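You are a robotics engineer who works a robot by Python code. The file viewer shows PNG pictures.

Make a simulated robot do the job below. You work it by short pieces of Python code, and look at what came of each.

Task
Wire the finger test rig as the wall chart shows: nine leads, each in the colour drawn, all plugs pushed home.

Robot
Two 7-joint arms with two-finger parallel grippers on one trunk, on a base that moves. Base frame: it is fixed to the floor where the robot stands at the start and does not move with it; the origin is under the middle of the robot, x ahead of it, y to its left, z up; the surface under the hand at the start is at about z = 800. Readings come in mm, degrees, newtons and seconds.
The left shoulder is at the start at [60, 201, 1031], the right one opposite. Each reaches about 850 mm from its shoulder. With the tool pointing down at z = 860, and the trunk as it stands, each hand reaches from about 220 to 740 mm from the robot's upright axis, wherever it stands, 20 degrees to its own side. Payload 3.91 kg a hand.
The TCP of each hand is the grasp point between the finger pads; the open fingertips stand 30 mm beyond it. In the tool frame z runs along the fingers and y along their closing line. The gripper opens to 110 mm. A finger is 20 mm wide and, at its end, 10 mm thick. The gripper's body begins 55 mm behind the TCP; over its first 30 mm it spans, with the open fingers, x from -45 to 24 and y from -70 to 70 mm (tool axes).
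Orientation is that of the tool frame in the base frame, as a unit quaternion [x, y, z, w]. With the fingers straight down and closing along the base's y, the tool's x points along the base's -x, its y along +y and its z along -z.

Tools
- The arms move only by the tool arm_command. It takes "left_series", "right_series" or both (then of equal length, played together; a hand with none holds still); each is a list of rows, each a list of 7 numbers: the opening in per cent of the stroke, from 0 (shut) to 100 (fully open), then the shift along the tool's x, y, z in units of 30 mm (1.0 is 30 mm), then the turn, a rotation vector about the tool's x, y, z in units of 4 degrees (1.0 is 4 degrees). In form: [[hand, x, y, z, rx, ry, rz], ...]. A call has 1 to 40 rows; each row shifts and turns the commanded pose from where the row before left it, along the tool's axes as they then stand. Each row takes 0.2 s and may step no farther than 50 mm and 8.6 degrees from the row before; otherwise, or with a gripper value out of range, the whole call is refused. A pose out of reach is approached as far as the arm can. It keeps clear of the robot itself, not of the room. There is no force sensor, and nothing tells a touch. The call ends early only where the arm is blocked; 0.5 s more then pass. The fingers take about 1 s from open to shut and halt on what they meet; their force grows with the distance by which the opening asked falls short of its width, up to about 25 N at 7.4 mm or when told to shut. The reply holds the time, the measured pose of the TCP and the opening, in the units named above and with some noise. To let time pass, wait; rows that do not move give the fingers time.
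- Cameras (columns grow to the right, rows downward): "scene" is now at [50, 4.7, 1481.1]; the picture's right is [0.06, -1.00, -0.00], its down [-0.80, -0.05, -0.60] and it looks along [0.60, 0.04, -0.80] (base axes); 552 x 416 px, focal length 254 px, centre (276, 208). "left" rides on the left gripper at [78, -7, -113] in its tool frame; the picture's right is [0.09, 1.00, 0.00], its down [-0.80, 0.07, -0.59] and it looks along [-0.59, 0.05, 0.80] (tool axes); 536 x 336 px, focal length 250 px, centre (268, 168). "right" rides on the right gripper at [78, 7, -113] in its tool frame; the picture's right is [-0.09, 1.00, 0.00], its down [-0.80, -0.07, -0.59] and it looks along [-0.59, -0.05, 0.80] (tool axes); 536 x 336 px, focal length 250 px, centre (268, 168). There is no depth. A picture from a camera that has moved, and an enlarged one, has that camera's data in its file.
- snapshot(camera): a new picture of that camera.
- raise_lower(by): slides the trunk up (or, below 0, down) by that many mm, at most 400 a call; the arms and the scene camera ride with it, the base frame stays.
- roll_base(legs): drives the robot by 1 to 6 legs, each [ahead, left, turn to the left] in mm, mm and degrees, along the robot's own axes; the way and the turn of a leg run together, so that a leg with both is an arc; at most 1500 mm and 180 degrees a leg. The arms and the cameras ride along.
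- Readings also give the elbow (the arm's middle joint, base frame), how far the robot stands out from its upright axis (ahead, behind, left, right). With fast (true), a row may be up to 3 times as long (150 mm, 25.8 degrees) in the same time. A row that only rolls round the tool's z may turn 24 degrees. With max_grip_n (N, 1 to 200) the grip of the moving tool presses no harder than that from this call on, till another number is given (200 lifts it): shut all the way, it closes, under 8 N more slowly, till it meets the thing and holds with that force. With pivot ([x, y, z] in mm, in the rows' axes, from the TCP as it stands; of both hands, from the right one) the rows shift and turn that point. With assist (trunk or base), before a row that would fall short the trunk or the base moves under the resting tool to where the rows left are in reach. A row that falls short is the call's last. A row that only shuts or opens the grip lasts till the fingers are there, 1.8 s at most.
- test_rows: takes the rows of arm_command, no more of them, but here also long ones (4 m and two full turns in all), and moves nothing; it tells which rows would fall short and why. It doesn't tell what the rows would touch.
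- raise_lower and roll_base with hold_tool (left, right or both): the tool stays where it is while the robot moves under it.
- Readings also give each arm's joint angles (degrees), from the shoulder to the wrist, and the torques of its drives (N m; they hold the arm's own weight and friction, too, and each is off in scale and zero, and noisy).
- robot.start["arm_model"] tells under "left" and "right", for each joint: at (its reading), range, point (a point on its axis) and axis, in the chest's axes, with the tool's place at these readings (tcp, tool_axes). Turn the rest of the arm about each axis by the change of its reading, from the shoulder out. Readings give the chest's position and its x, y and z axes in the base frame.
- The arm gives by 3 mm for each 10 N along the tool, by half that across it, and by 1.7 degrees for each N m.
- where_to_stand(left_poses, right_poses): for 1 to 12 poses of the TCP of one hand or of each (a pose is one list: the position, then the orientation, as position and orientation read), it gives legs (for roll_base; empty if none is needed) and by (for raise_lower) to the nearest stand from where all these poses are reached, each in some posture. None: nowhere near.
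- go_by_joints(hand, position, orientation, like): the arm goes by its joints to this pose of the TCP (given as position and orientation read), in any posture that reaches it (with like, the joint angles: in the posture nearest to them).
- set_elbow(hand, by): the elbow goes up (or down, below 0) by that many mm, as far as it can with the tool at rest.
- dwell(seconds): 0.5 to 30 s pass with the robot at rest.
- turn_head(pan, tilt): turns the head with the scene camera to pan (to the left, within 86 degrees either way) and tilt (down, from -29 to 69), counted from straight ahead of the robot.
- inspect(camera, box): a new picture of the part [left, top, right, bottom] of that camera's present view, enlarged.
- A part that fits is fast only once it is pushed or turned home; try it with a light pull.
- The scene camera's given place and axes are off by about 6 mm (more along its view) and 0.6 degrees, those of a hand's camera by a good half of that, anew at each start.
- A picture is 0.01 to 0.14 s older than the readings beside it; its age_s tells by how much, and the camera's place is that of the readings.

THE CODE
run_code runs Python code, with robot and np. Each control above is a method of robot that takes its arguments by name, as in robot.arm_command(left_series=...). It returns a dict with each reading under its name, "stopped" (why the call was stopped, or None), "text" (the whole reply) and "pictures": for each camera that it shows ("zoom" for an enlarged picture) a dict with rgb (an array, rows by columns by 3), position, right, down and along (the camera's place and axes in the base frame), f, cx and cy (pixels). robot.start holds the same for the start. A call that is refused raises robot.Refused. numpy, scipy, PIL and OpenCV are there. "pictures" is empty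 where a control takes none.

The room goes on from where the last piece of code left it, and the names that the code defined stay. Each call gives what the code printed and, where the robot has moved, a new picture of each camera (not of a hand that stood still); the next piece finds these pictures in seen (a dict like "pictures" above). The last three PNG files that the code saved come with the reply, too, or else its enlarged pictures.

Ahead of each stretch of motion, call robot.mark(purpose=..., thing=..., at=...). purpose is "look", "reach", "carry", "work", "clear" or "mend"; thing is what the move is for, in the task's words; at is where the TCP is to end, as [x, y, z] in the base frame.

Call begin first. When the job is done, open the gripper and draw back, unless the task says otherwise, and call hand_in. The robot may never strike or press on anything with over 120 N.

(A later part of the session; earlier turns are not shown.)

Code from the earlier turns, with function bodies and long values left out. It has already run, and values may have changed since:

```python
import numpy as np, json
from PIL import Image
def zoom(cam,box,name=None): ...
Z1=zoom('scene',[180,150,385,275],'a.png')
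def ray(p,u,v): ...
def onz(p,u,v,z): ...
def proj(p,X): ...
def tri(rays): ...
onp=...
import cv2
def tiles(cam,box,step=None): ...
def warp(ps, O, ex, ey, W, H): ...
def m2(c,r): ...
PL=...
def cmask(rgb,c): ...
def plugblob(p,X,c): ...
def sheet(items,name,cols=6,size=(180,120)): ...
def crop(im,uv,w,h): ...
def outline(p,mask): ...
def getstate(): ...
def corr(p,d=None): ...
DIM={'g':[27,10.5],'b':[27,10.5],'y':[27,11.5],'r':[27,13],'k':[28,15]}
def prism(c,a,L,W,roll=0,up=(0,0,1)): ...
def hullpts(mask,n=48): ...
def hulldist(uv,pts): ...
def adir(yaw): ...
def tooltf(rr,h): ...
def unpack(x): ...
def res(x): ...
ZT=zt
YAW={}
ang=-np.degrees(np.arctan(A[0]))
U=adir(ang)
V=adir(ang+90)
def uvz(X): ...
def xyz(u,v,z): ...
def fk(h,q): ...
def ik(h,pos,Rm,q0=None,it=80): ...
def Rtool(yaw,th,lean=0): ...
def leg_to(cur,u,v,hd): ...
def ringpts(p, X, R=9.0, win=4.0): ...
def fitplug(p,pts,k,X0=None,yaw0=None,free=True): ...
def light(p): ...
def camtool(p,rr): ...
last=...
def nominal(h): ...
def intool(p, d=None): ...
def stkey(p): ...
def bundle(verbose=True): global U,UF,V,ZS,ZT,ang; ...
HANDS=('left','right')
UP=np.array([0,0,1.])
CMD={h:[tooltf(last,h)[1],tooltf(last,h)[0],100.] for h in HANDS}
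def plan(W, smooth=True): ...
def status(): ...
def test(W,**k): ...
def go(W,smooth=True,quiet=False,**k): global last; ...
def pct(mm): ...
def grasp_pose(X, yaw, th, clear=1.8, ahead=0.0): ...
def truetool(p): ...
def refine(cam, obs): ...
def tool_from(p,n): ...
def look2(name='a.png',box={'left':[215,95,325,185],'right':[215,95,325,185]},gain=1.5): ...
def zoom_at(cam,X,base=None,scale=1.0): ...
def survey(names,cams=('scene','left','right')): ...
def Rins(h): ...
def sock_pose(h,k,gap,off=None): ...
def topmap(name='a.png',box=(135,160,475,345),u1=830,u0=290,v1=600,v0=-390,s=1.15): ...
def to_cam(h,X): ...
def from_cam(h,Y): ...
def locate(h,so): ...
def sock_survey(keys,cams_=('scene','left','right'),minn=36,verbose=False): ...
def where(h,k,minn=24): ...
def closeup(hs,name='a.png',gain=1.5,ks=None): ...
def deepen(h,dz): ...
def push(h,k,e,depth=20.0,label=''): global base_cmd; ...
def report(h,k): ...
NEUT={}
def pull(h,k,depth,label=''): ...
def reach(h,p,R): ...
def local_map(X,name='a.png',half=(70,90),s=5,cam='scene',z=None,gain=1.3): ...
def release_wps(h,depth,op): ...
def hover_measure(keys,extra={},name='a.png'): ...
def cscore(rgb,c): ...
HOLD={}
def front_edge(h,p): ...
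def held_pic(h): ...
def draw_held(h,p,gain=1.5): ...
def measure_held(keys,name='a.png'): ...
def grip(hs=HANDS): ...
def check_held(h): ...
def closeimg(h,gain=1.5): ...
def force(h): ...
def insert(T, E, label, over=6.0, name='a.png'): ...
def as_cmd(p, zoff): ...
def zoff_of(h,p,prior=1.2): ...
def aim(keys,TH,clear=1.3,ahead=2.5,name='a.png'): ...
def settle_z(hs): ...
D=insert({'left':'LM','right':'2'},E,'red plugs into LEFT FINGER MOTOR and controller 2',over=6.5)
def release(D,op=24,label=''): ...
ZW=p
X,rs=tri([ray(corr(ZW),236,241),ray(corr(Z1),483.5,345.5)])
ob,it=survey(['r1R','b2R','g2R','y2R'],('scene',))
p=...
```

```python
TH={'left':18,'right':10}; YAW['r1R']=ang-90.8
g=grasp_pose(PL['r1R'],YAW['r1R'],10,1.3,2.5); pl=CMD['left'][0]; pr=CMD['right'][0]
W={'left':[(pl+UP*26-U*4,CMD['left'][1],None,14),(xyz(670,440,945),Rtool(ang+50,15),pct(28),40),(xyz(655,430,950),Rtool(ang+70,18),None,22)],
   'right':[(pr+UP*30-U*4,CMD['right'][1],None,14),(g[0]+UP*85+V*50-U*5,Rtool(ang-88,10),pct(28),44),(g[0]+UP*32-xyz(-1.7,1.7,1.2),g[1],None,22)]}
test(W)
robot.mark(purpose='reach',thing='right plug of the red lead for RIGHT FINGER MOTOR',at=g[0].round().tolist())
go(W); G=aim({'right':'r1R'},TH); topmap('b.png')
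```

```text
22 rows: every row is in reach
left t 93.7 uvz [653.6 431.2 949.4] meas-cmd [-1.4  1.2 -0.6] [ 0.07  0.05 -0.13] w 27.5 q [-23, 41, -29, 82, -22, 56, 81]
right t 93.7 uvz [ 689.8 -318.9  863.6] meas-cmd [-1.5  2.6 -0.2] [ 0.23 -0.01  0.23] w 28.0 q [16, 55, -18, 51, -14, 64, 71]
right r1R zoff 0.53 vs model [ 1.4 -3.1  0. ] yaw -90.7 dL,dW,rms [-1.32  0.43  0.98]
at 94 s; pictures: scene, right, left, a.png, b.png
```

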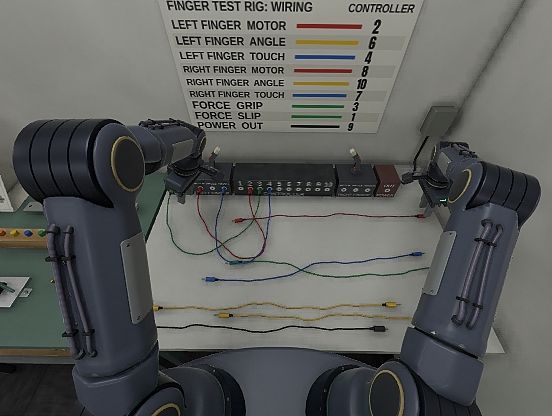

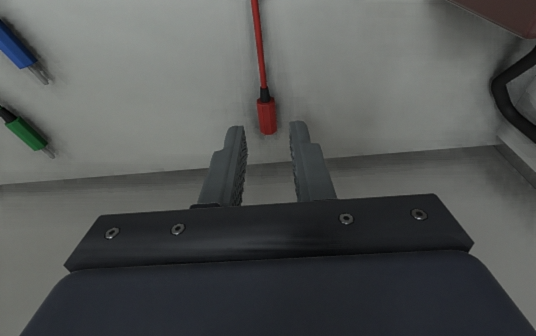

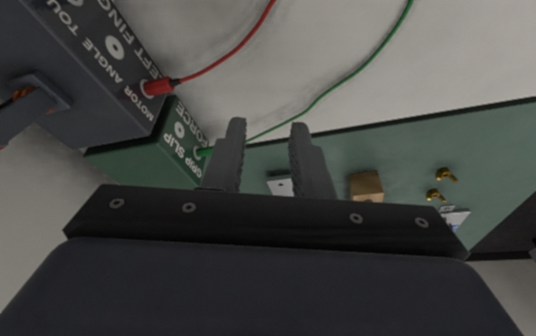

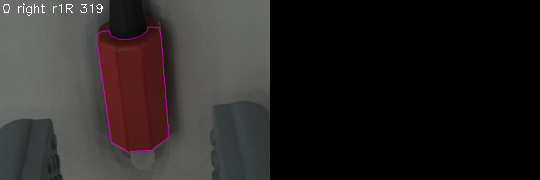

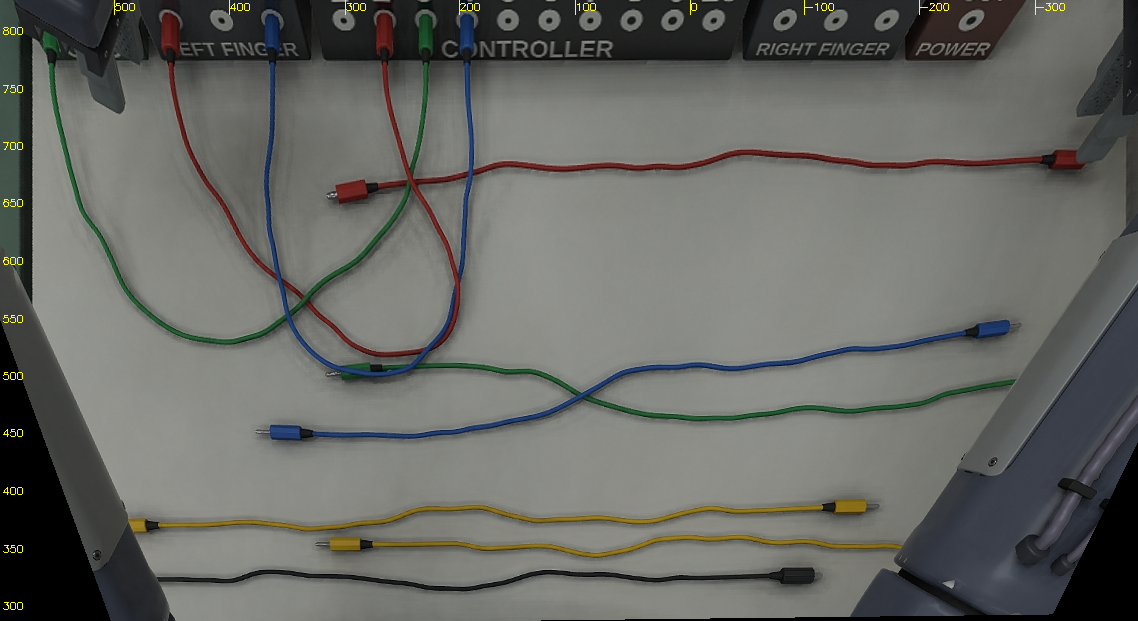

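```python
def pick(G,keys,op=24):
    hs=list(keys)
    go({h:[(G[h][0]+UP*8,G[h][1],pct(op),14),(G[h][0],G[h][1],None,5)] for h in hs},quiet=True); settle_z(hs)
    grip(hs); settle_z(hs); measure_held(keys)
pick(G,{'right':'r1R'})
assert last['right_gripper_width']>11
cr=uvz(CMD['right'][0]); zg=cr[2]; Rr=CMD['right'][1]
W={'right':[(xyz(cr[0],cr[1],zg+26),Rr,0,14),(xyz(670,cr[1],zg+150),Rr,0,30),(xyz(590,cr[1]+3,zg+300),Rr,0,28)]}
t=test(W); assert 'every row is in reach' in t['text']
robot.mark(purpose='carry',thing='red lead, out from under the plugged loops',at=W['right'][-1][0].round().tolist())
go(W); topmap('b.png')
```

```text
right zoff [0.53 0.1 ]
right zoff [0.53 0.1  0.1 ]
right r1R w 12.7 front shift 0.85 front [-15.36   0.    29.19] tip [-25.21   0.    30.92]
16 rows: every row is in reach
left t 99.6 uvz [653.6 431.5 949.7] meas-cmd [-1.4  1.5 -0.3] [ 0.07  0.05 -0.13] w 27.5 q [-23, 41, -29, 82, -22, 56, 81]
right t 99.6 uvz [ 588.  -320.4 1131.9] meas-cmd [-2.  -0.5 -0.6] [ 0.38  0.15 -0.03] w 12.7 q [6, 26, -20, 53, -19, 91, 66]
at 100 s; pictures: scene, right, a.png, b.png
```

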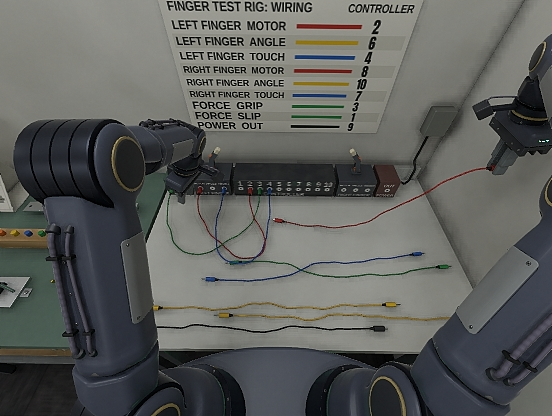

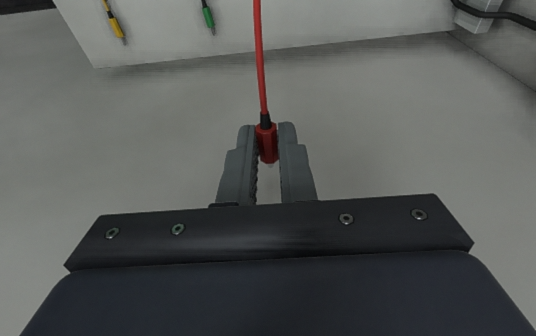

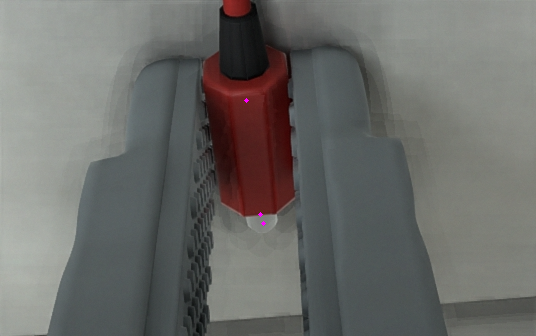

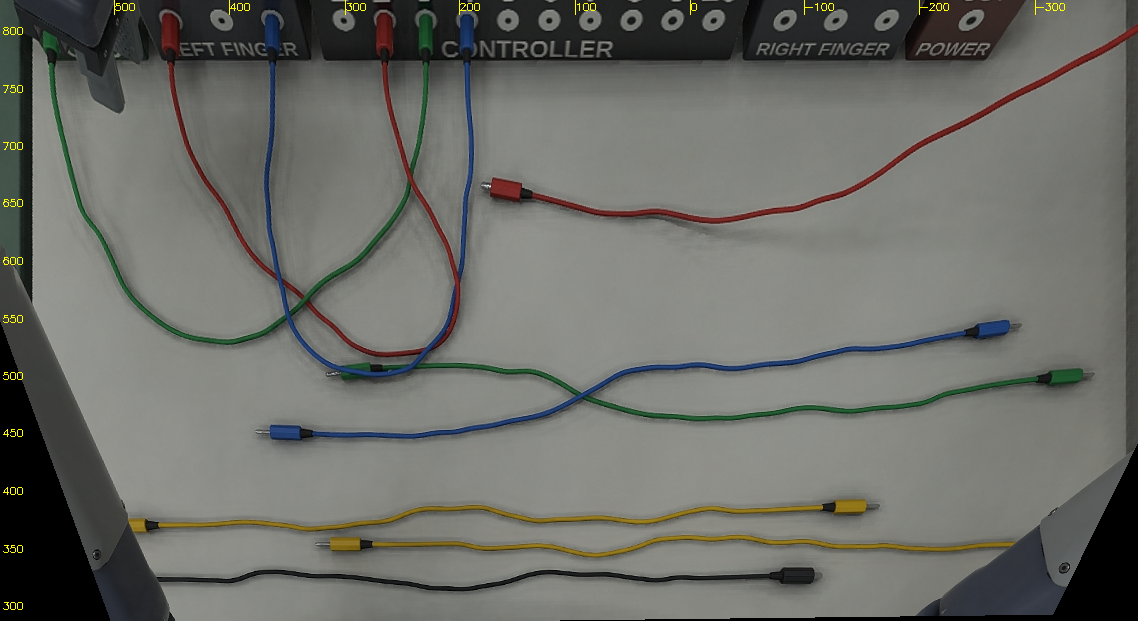

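```python
def find(k,u,v,yaw,cam='scene'):
    PL[k]=xyz(u,v,ZT+DIM[k[0]][1]/2); YAW[k]=ang+yaw
    ob,it=survey([k],(cam,)); _,p,uv,b=ob[0]; o=fitplug(p,hullpts(b['mask']),k); PL[k]=o['X']; YAW[k]=o['yaw']
    print(k,uvz(o['X']).round(1),'yaw',round(o['yaw']-ang,1),'dL,dW,rms',np.round([o['dL'],o['dW'],o['rms']],2))
find('r1L',661,160,80)
g=grasp_pose(PL['r1L'],YAW['r1L'],18,1.2,1.5)
W={'left':[(g[0]+UP*95+V*30,g[1],None,40),(g[0]+UP*34-xyz(0,1,1),g[1],None,22)]}
t=test(W); assert 'every row is in reach' in t['text']
robot.mark(purpose='reach',thing='left plug of the red lead for RIGHT FINGER MOTOR',at=g[0].round().tolist())
go(W); G=aim({'left':'r1L'},TH,clear=1.1,ahead=1.5)
```

```text
r1L [662.7 160.4 806.6] yaw 78.7 dL,dW,rms [0.39 0.08 0.27]
13 rows: every row is in reach
left t 102.5 uvz [660.4 150.3 866.4] meas-cmd [-0.4  0.9  0.2] [ 0.27 -0.14 -0.1 ] w 27.5 q [-41, 71, -25, 59, -12, 68, 112]
right t 102.5 uvz [ 589.2 -320.  1131.7] meas-cmd [-0.8 -0.1 -0.8] [0.46 0.24 0.05] w 12.7 q [6, 26, -20, 53, -19, 90, 66]
left r1L zoff 0.45 vs model [ 0.1 -1.6  0. ] yaw 79.1 dL,dW,rms [-2.08  0.34  1.12]
at 103 s; pictures: scene, left, a.png
```

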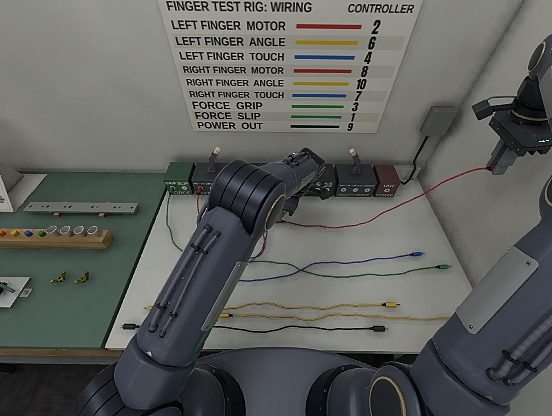

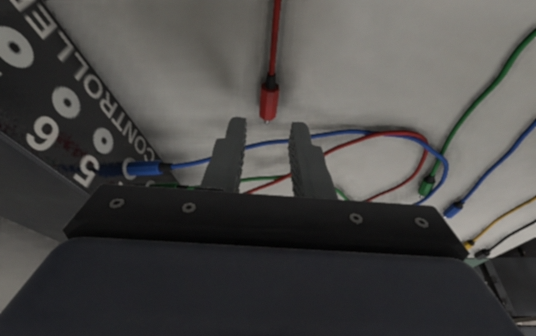

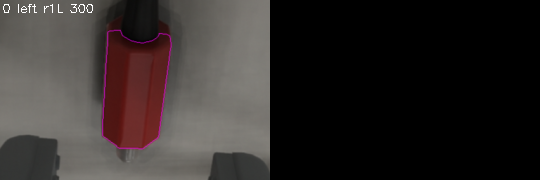

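```python
pick(G,{'left':'r1L'})
```

```text
left zoff [0.45 0.29]
left zoff [0.45 0.29 0.52]
left r1L w 12.6 front shift 1.85 front [-14.8    0.    32.64] tip [-24.31   0.    35.73]
at 105 s; pictures: scene, left, a.png
```

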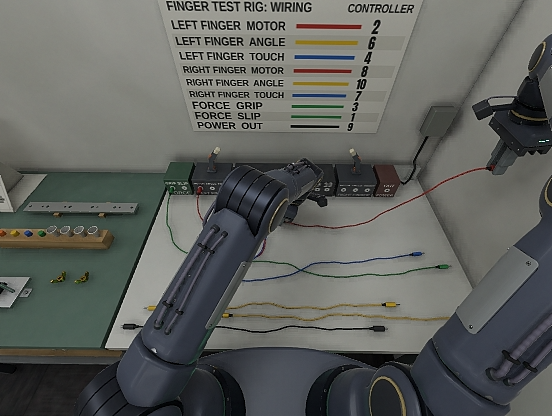

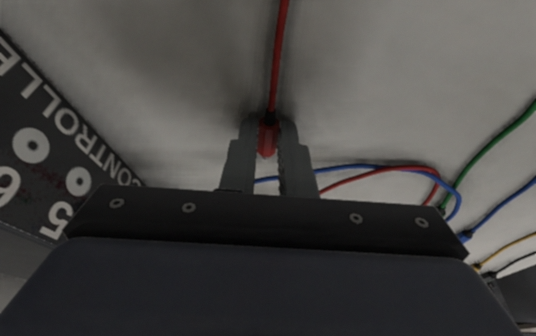

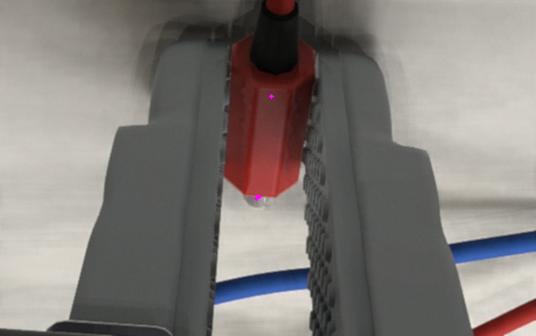

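```python
OFF={'left':xyz(-0.3,1.2,0.8),'right':xyz(-2.0,1.6,1.2)}
pL,RL=sock_pose('left','8',8); pR,RR=sock_pose('right','RM',8)
cl=uvz(CMD['left'][0]); zg=cl[2]
W={'left':[(xyz(cl[0],cl[1]-4,zg+30),CMD['left'][1],0,15),(xyz(615,95,zg+215),Rtool(ang+10,18),0,36),(pL-U*45+UP*50+V*5,RL,0,36),(pL-U*14+UP*3,RL,0,25),(pL,RL,0,10)],
   'right':[(xyz(590,-290,zg+295),CMD['right'][1],0,30),(xyz(615,-145,zg+225),Rtool(ang-12,10),0,36),(pR-U*60+UP*65-V*85,RR,0,36),(pR-U*38+UP*25-V*80,RR,0,25),(pR-U*32+UP*20-V*78,RR,0,10)]}
t=test({h:W[h]+[(W[h][-1][0]+U*24*(h=='left'),W[h][-1][1],0,12)] for h in HANDS}); assert 'every row is in reach' in t['text']
robot.mark(purpose='carry',thing='red lead to controller 8 and RIGHT FINGER MOTOR',at=pL.round().tolist())
go(W); topmap('b.png')
def look_in(T):
    E={}
    for h,k in T.items():
        s=check_held(h); E[h]=where(h,k)[0]-(V*0.25 if h=='right' else 0)
    Image.fromarray(np.hstack([closeimg(h) for h in T])).save('a.png'); return E
E=look_in({'left':'8'})
```

```text
28 rows: every row is in reach
left t 110.6 uvz [737.8  57.7 863.8] meas-cmd [-0.1  2.   0.8] [-0.17 -0.03 -0.17] w 12.6 q [-32, 77, -5, 44, -25, 56, 41]
right t 110.6 uvz [ 708.4 -148.6  882.3] meas-cmd [-3.2  0.9  0.1] [ 0.47 -0.09 -0.13] w 12.7 q [10, 46, -1, 71, -22, 51, 1]
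left front edge moved -0.25 mm; rear moved px 1 -7 0.8
left 8 seen ['RM', 'RA', '5', '6', '8', '9', '10'] fit 0.41 off [-0.27  2.62  0.78] tip-socket [-7.93  1.22  0.03] axis deg [-0.18  0.09]
at 111 s; pictures: scene, right, left, b.png, a.png
```

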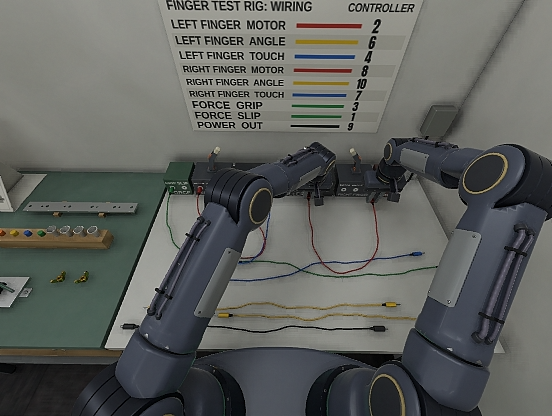

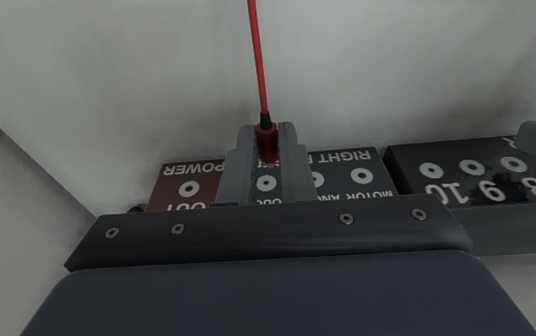

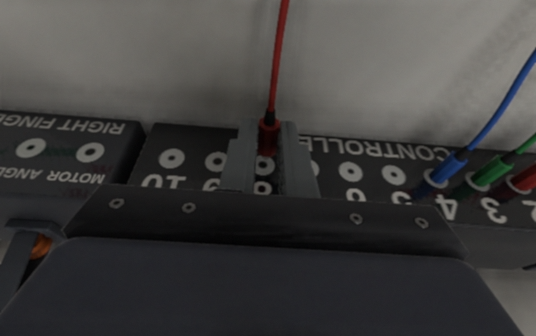

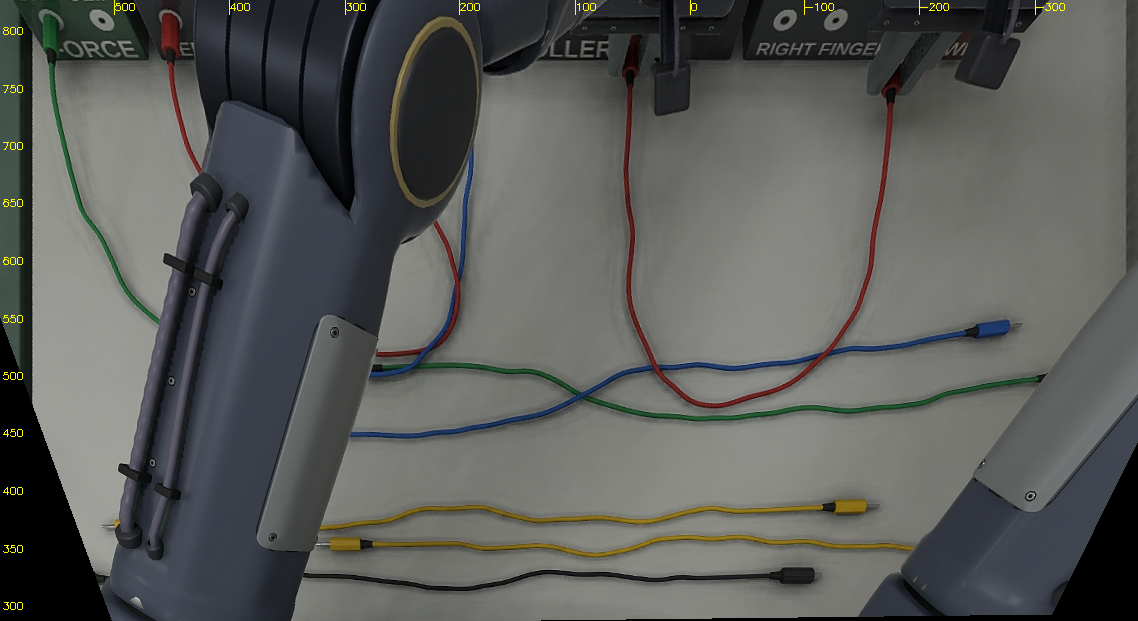

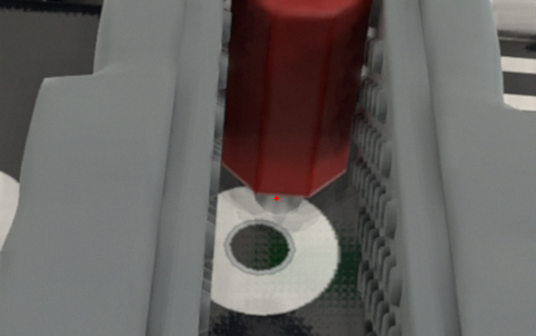

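```python
p=held_pic('left'); a=HOLD['left']['ref']
def big(im): return cv2.resize(np.clip(im[0:240,190:350]*1.8,0,255).astype(np.uint8),None,fx=3,fy=3,interpolation=cv2.INTER_CUBIC)
Image.fromarray(np.hstack([big(a['rgb']),big(p['rgb'])])).save('a.png')
zz=zoom_at('right',CMD['left'][0]+CMD['left'][1]@HOLD['left']['F']); print(zz is None)
```

```text
False
at 111 s; pictures: a.png
```

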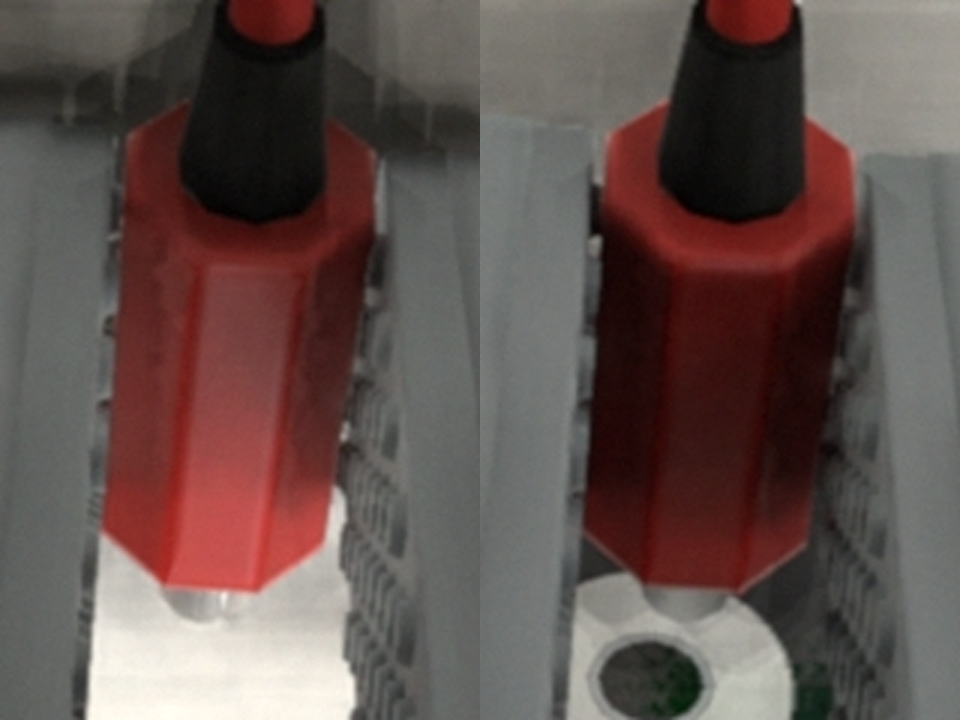

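```python
D=insert({'left':'8'},E,'red plug into controller 8',over=6.5)
```

```text
left 8 seen ['RM', 'RA', '5', '6', '7', '9', '10'] fit 0.39 off [-5.11  2.32  0.27] tip-socket [11.19 -0.17 -1.12] axis deg [-0.12 -0.94]
   lag [-4.83 -0.3  -0.51] axial N 10.6 w 12.6
   slip -0.3 seated depth 9.88
left 8 seen ['RM', 'RA', '5', '6', '7', '9', '10'] fit 0.52 off [ 1.44  2.51 -0.21] tip-socket [11.14 -0.14 -0.93] axis deg [-0.19  0.18]
   lag [ 1.71 -0.11 -0.99] axial N -1.9 w 12.6
holds
at 114 s; pictures: scene, left, a.png
```

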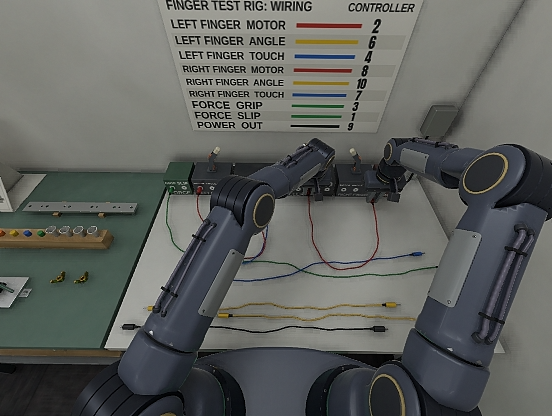

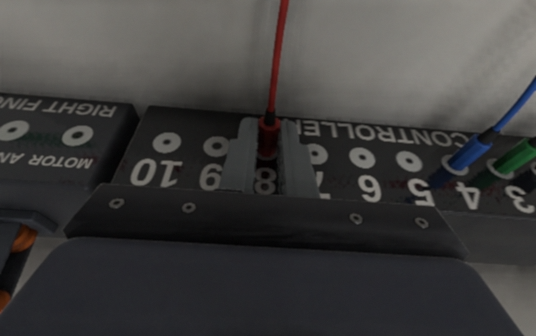

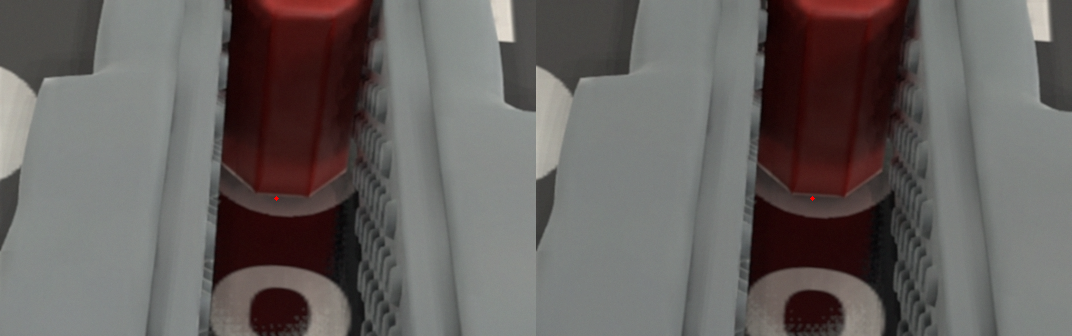

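```python
release(D,op=24,label='red plug in controller 8')
TH={'left':14,'right':10}
gL=grasp_pose(PL['b2L'],YAW['b2L'],14,1.2,2.0); pl=CMD['left'][0]; pr=CMD['right'][0]
W={'left':[(pl+UP*28-U*4,CMD['left'][1],None,14),(gL[0]+UP*95+U*40-V*35,Rtool(ang+80,14),pct(28),42),(gL[0]+UP*32-xyz(0,1.2,0.8),gL[1],None,22)],
   'right':[(pr,RR,0,14),(pR-U*14+UP*3,RR,0,20),(pR,RR,0,10)]}
t=test(W); assert 'every row is in reach' in t['text']
robot.mark(purpose='carry',thing='red plug to RIGHT FINGER MOTOR',at=pR.round().tolist())
go(W); E=look_in({'right':'RM'}); topmap('b.png')
```

```text
20 rows: every row is in reach
left t 119.2 uvz [452.7 344.  862.9] meas-cmd [-0.6  2.7 -1.4] [ 0.06 -0.26  0.12] w 27.7 q [-47, 38, -39, 124, -20, 34, 118]
right t 119.2 uvz [740.3 -68.7 864.4] meas-cmd [-3.3  2.8  2.2] [ 0.47 -0.09 -0.13] w 12.7 q [2, 54, -2, 65, -23, 52, 9]
right front edge moved -0.05 mm; rear moved px -1 -1 0.89
right RM seen ['RM', 'RA', 'RT', 'PW', '7', '9', '10'] fit 0.6 off [-2.82  2.91  2.19] tip-socket [-8.76  1.46  1.07] axis deg [-0.06  0.14]
at 119 s; pictures: scene, right, left, a.png, b.png
```

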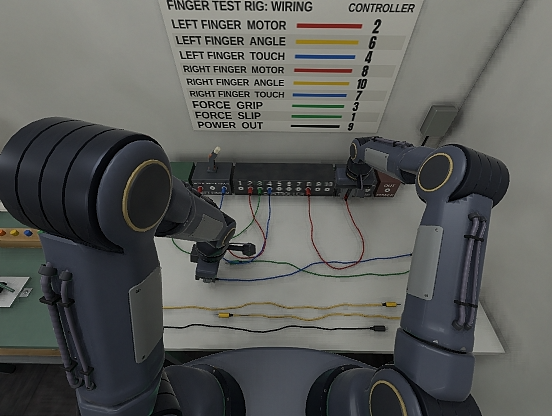

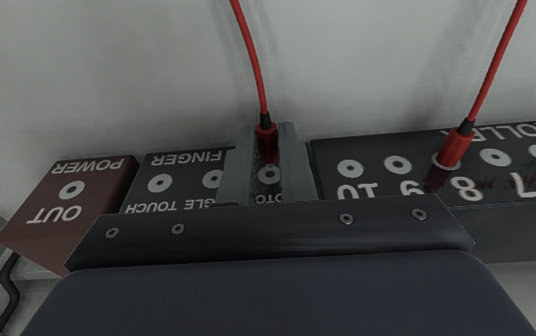

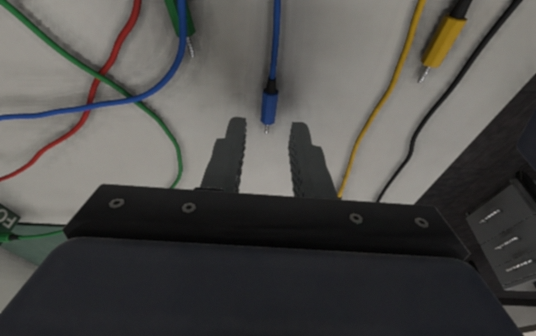

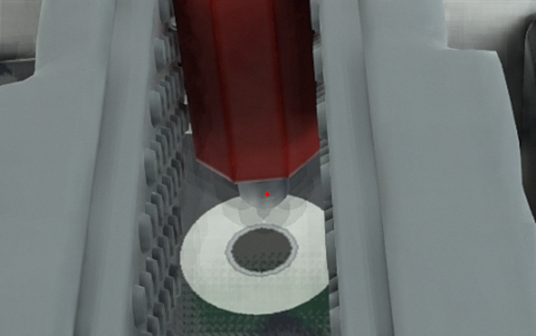

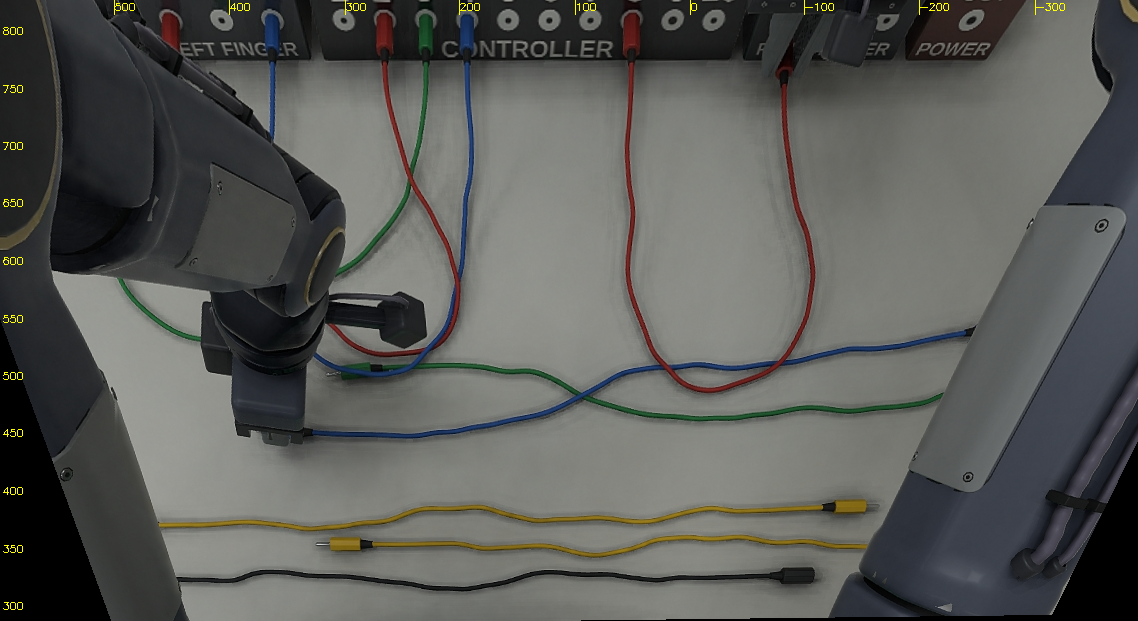

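```python
D=insert({'right':'RM'},E,'red plug into RIGHT FINGER MOTOR',over=6.5,name='b.png')
assert D
release(D,op=24,label='red plug in RIGHT FINGER MOTOR')
YAW['b2R']=ang-81.3
gR=grasp_pose(PL['b2R'],YAW['b2R'],10,1.3,2.5); pr=CMD['right'][0]
W={'right':[(pr+UP*28-U*4,CMD['right'][1],None,14),(gR[0]+UP*85+U*25+V*22,Rtool(ang-72,10),pct(28),40),(gR[0]+UP*32-xyz(-2,1.8,0.8),gR[1],None,22)]}
robot.mark(purpose='reach',thing='both plugs of the second blue lead',at=gR[0].round().tolist())
go(W); keys={'left':'b2L','right':'b2R'}; G=aim(keys,TH,clear=1.2,ahead={'left':2.0,'right':2.5})
```

```text
right RM seen ['RA', 'RT', 'PW', '7', '9', '10'] fit 0.64 off [-8.27  2.77  1.8 ] tip-socket [10.68  0.18 -0.82] axis deg [ 0.05 -0.68]
   lag [-5.45 -0.14 -0.4 ] axial N 14.4 w 12.7
   slip -0.1 seated depth 9.84
right RM seen ['RA', 'RT', 'PW', '7', '9', '10'] fit 0.57 off [-1.06  2.8   1.48] tip-socket [10.64  0.18 -0.71] axis deg [-0.02  0.15]
   lag [ 1.76 -0.11 -0.71] axial N -1.8 w 12.7
holds
left t 127.1 uvz [452.9 342.6 864.2] meas-cmd [-0.4  1.3 -0.1] [ 0.05 -0.25  0.05] w 27.7 q [-47, 38, -39, 124, -20, 34, 118]
right t 127.1 uvz [ 542.5 -254.3  865.5] meas-cmd [-1.3  1.   1.3] [0.34 0.13 0.33] w 27.9 q [2, 32, -28, 99, -18, 39, 69]
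left b2L zoff 0.29 vs model [ 0.2 -1.5  0. ] yaw 88.0 dL,dW,rms [-1.7   0.52  0.69]
right b2R zoff 0.85 vs model [ 1.9 -3.2  0. ] yaw -82.2 dL,dW,rms [-1.13  0.65  0.74]
at 127 s; pictures: scene, right, b.png, a.png
```

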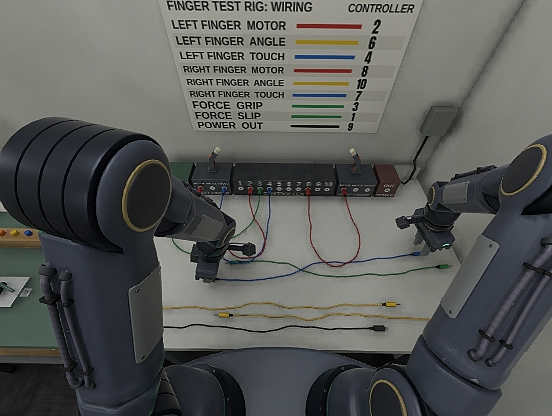

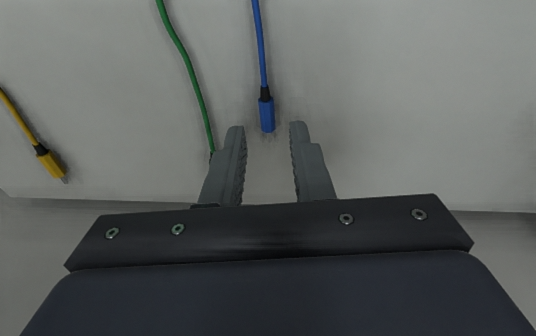

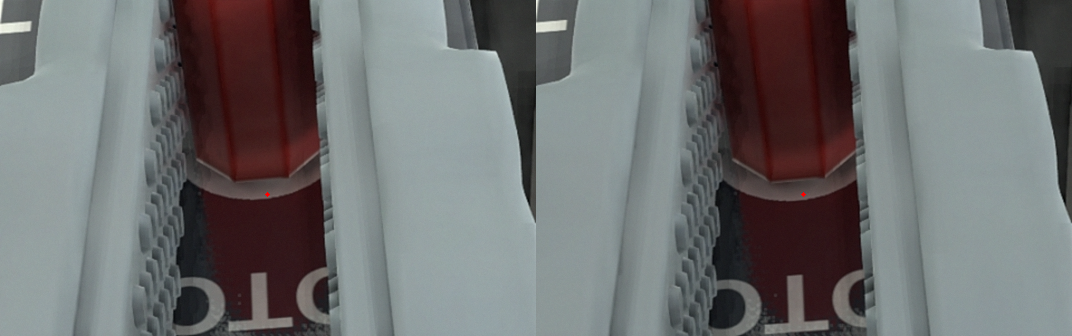

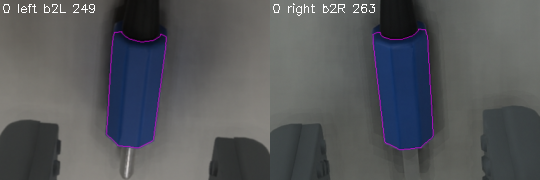

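```python
def pick(G,keys,op=24):
    hs=list(keys)
    go({h:[(G[h][0]+UP*8,G[h][1],pct(op),14),(G[h][0],G[h][1],None,5)] for h in hs},quiet=True); settle_z(hs)
    grip(hs); settle_z(hs)
    for h in hs: OFF[h]=OFF[h]-UP*(0.5 if h=='left' else 0.15)
    measure_held(keys)
pick(G,keys,22)
```

```text
left zoff [ 0.29 -0.05]
right zoff [ 0.85 -0.32]
left zoff [ 0.29 -0.05 -0.04]
right zoff [ 0.85 -0.32  0.15]
left b2L w 10.6 front shift 0.1 front [-14.05   0.    31.16] tip [-27.63   0.    34.54]
right b2R w 10.9 front shift 0.65 front [-15.25  -0.    29.63] tip [-29.04  -0.    32.06]
at 129 s; pictures: scene, right, left, a.png
```

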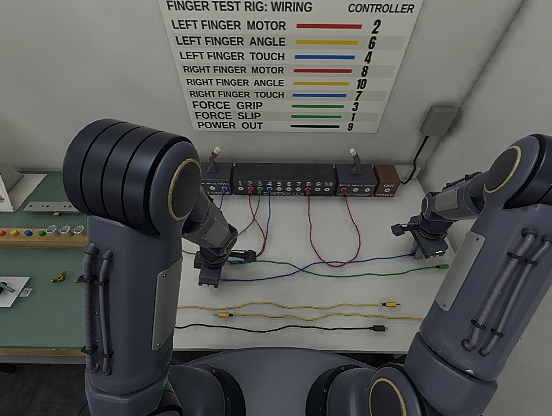

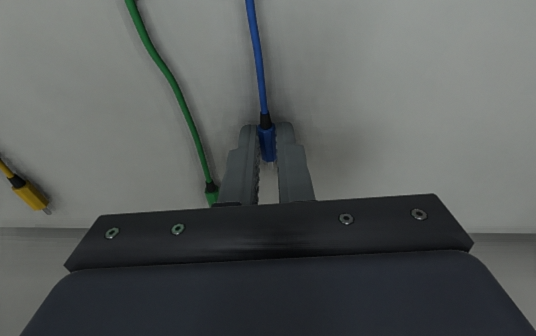

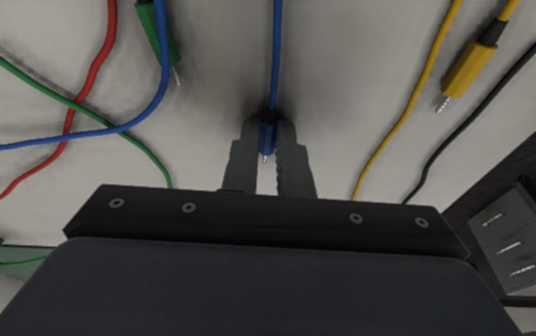

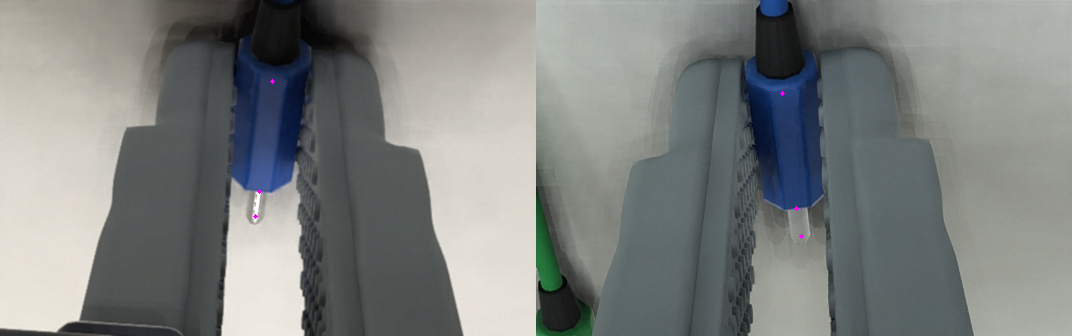

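```python
cl,cr=uvz(CMD['left'][0]),uvz(CMD['right'][0]); zg=cl[2]
W={'left':[(xyz(cl[0]-1,cl[1]-1,zg+26),CMD['left'][1],0,14),(xyz(445,cl[1]-1,zg+62),Rtool(ang+88,14),0,25),(xyz(435,cl[1]-3,zg+88),Rtool(ang+88,14),0,25)],
   'right':[(xyz(cr[0]-5,cr[1]+1,zg+26),CMD['right'][1],0,14),(xyz(490,cr[1]-1,zg+62),Rtool(ang-85,10),0,25),(xyz(425,cr[1]-1,zg+88),Rtool(ang-88,10),0,25)]}
t=test(W); assert 'every row is in reach' in t['text']
robot.mark(purpose='carry',thing='blue lead, out from under the red loop',at=W['right'][-1][0].round().tolist())
go(W); topmap()
```

```text
10 rows: every row is in reach
left t 131.8 uvz [434.3 339.6 920. ] meas-cmd [-0.7  1.6 -0.8] [ 0.2  -0.08 -0.17] w 10.6 q [-55, 27, -41, 125, -22, 46, 120]
right t 131.8 uvz [ 421.4 -257.6  920.8] meas-cmd [-3.6  0.2 -0. ] [0.48 0.19 0.27] w 10.9 q [-6, 10, -39, 118, -29, 42, 77]
at 132 s; pictures: scene, right, left, a.png
```

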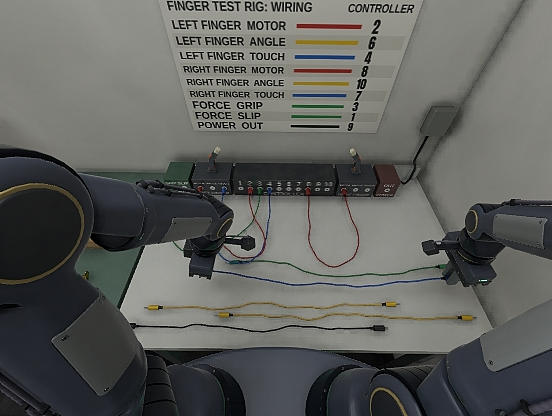

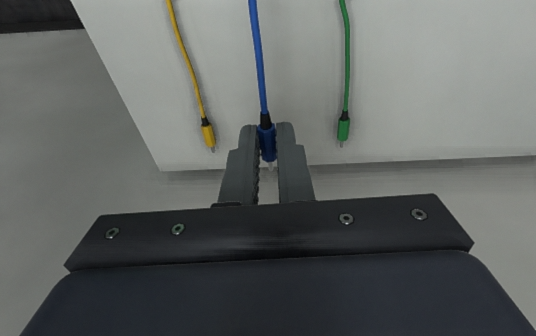

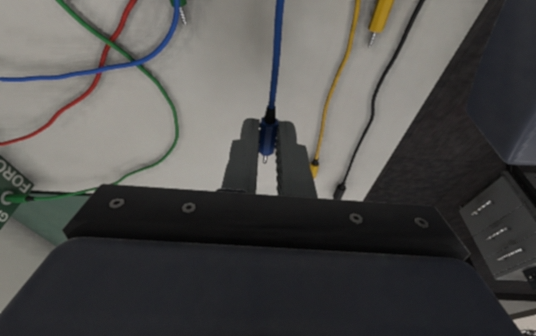

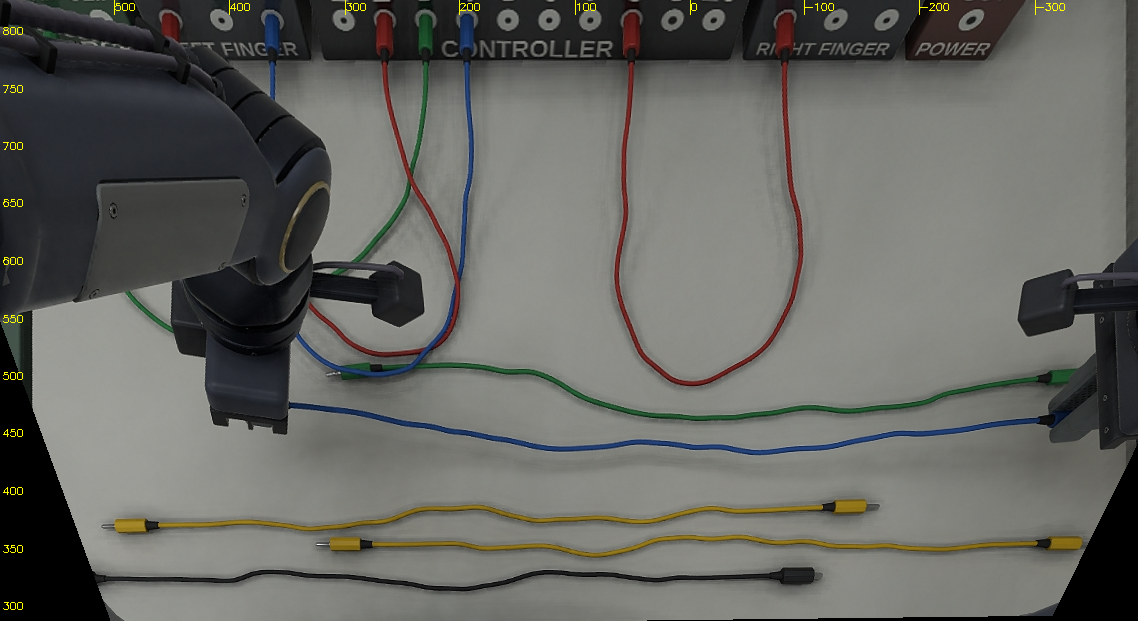

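```python
OFF={'left':xyz(-0.3,2.4,0.8),'right':xyz(-2.7,2.5,1.8)}
pL,RL=sock_pose('left','7',8); pR,RR=sock_pose('right','RT',8)
W={'left':[(xyz(480,290,zg+180),Rtool(ang+62,14),0,40),(xyz(625,115,zg+240),RL,0,40),(pL-U*42+UP*48,RL,0,36),(pL-U*14+UP*3,RL,0,25),(pL,RL,0,10)],
   'right':[(xyz(480,-240,zg+180),Rtool(ang-62,10),0,40),(xyz(625,-175,zg+240),RR,0,40),(pR-U*42+UP*48,RR,0,36),(pR-U*14+UP*3,RR,0,25),(pR,RR,0,10)]}
t=test({h:W[h]+[(W[h][-1][0]+U*28,W[h][-1][1],0,14)] for h in HANDS}); assert 'every row is in reach' in t['text']
robot.mark(purpose='carry',thing='blue lead to controller 7 and RIGHT FINGER TOUCH',at=pL.round().tolist())
go(W); topmap('b.png'); E=look_in({'left':'7','right':'RT'})
```

```text
27 rows: every row is in reach
left t 137.7 uvz [737.6  89.5 861.8] meas-cmd [ 0.7  1.  -1.6] [-0.02 -0.18 -0.1 ] w 10.6 q [-31, 75, -11, 46, -17, 57, 34]
right t 137.7 uvz [ 738.3 -155.4  863.6] meas-cmd [-2.   0.9  1.5] [ 0.34  0.01 -0.14] w 10.8 q [4, 53, -14, 62, -7, 52, -8]
left front edge moved -0.2 mm; rear moved px 2 -4 0.68
left 7 seen ['5', '7', '9', '10'] fit 0.56 off [0.23 1.94 0.29] tip-socket [-7.44 -0.48 -0.46] axis deg [-0.08  0.08]
right front edge moved -0.0 mm; rear moved px -2 -1 0.87
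right RT seen ['RA', 'RT', 'PW', '9', '10'] fit 0.29 off [-1.97  1.38  1.18] tip-socket [-7.28 -1.11 -0.64] axis deg [-0.2  -0.03]
at 138 s; pictures: scene, right, left, b.png, a.png
```

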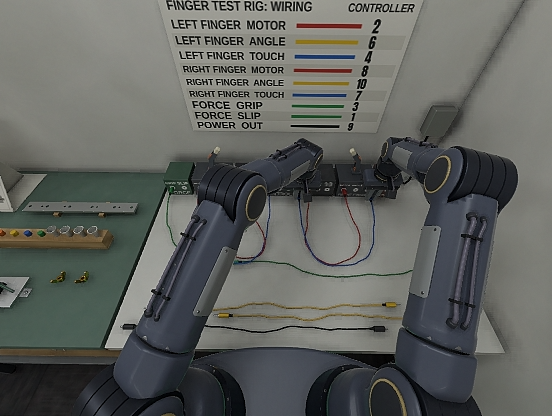

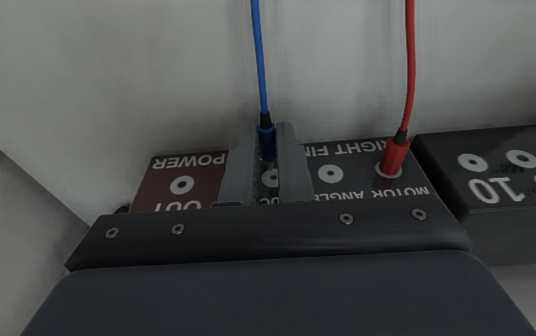

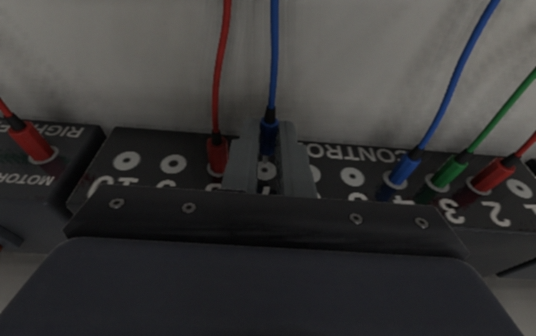

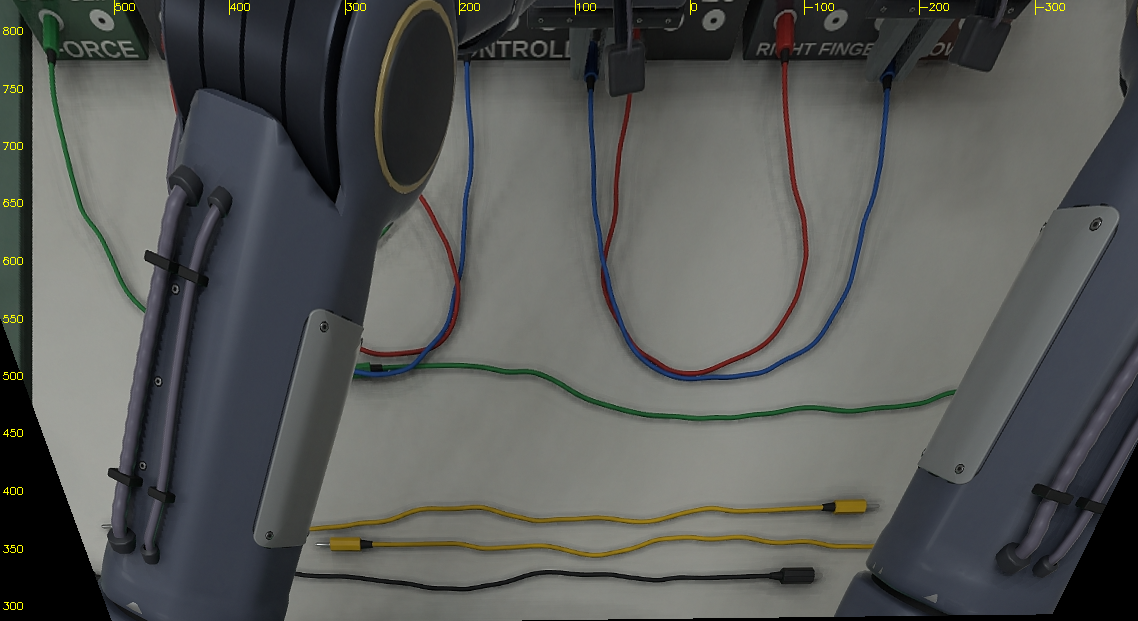

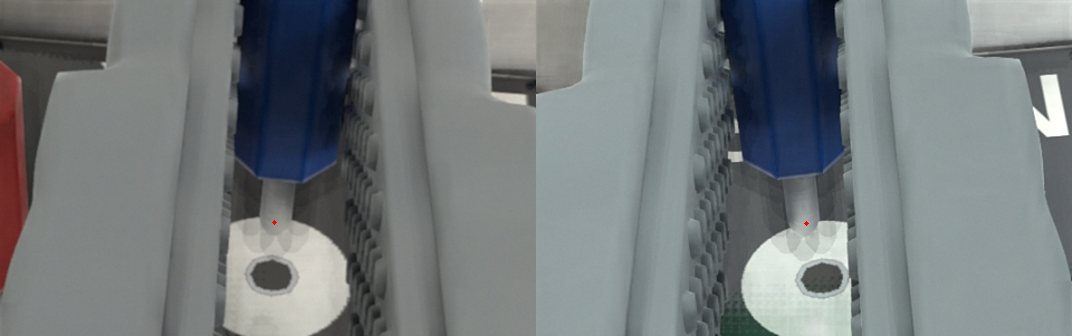

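```python
D=insert({'left':'7','right':'RT'},E,'blue plugs into controller 7 and RIGHT FINGER TOUCH',over=6.5)
```

```text
left 7 seen ['5', '6', '9', '10'] fit 0.63 off [-5.39  1.82  0.21] tip-socket [14.55 -0.1  -0.51] axis deg [-0.11 -0.62]
   lag [-5.62 -0.12 -0.08] axial N 9.8 w 10.6
   slip -0.2 seated depth 13.89
right RT seen ['RA', 'PW', '10'] fit 0.26 off [-8.31  1.32  1.73] tip-socket [13.81  0.17  0.11] axis deg [-0.22 -0.78]
   lag [-6.34 -0.06  0.55] axial N 16.6 w 10.8
   slip -0.05 seated depth 13.86
left 7 seen ['5', '6', '9', '10'] fit 0.46 off [ 1.92  1.97 -0.2 ] tip-socket [14.52 -0.07 -0.4 ] axis deg [-0.17  0.23]
   lag [ 1.7   0.03 -0.49] axial N -3.6 w 10.6
right RT seen ['RA', 'PW', '10'] fit 0.11 off [-0.28  1.37  1.27] tip-socket [13.78  0.16  0.19] axis deg [-0.25  0.13]
   lag [ 1.69 -0.01  0.09] axial N -6.2 w 10.8
holds
at 141 s; pictures: scene, right, left, a.png
```

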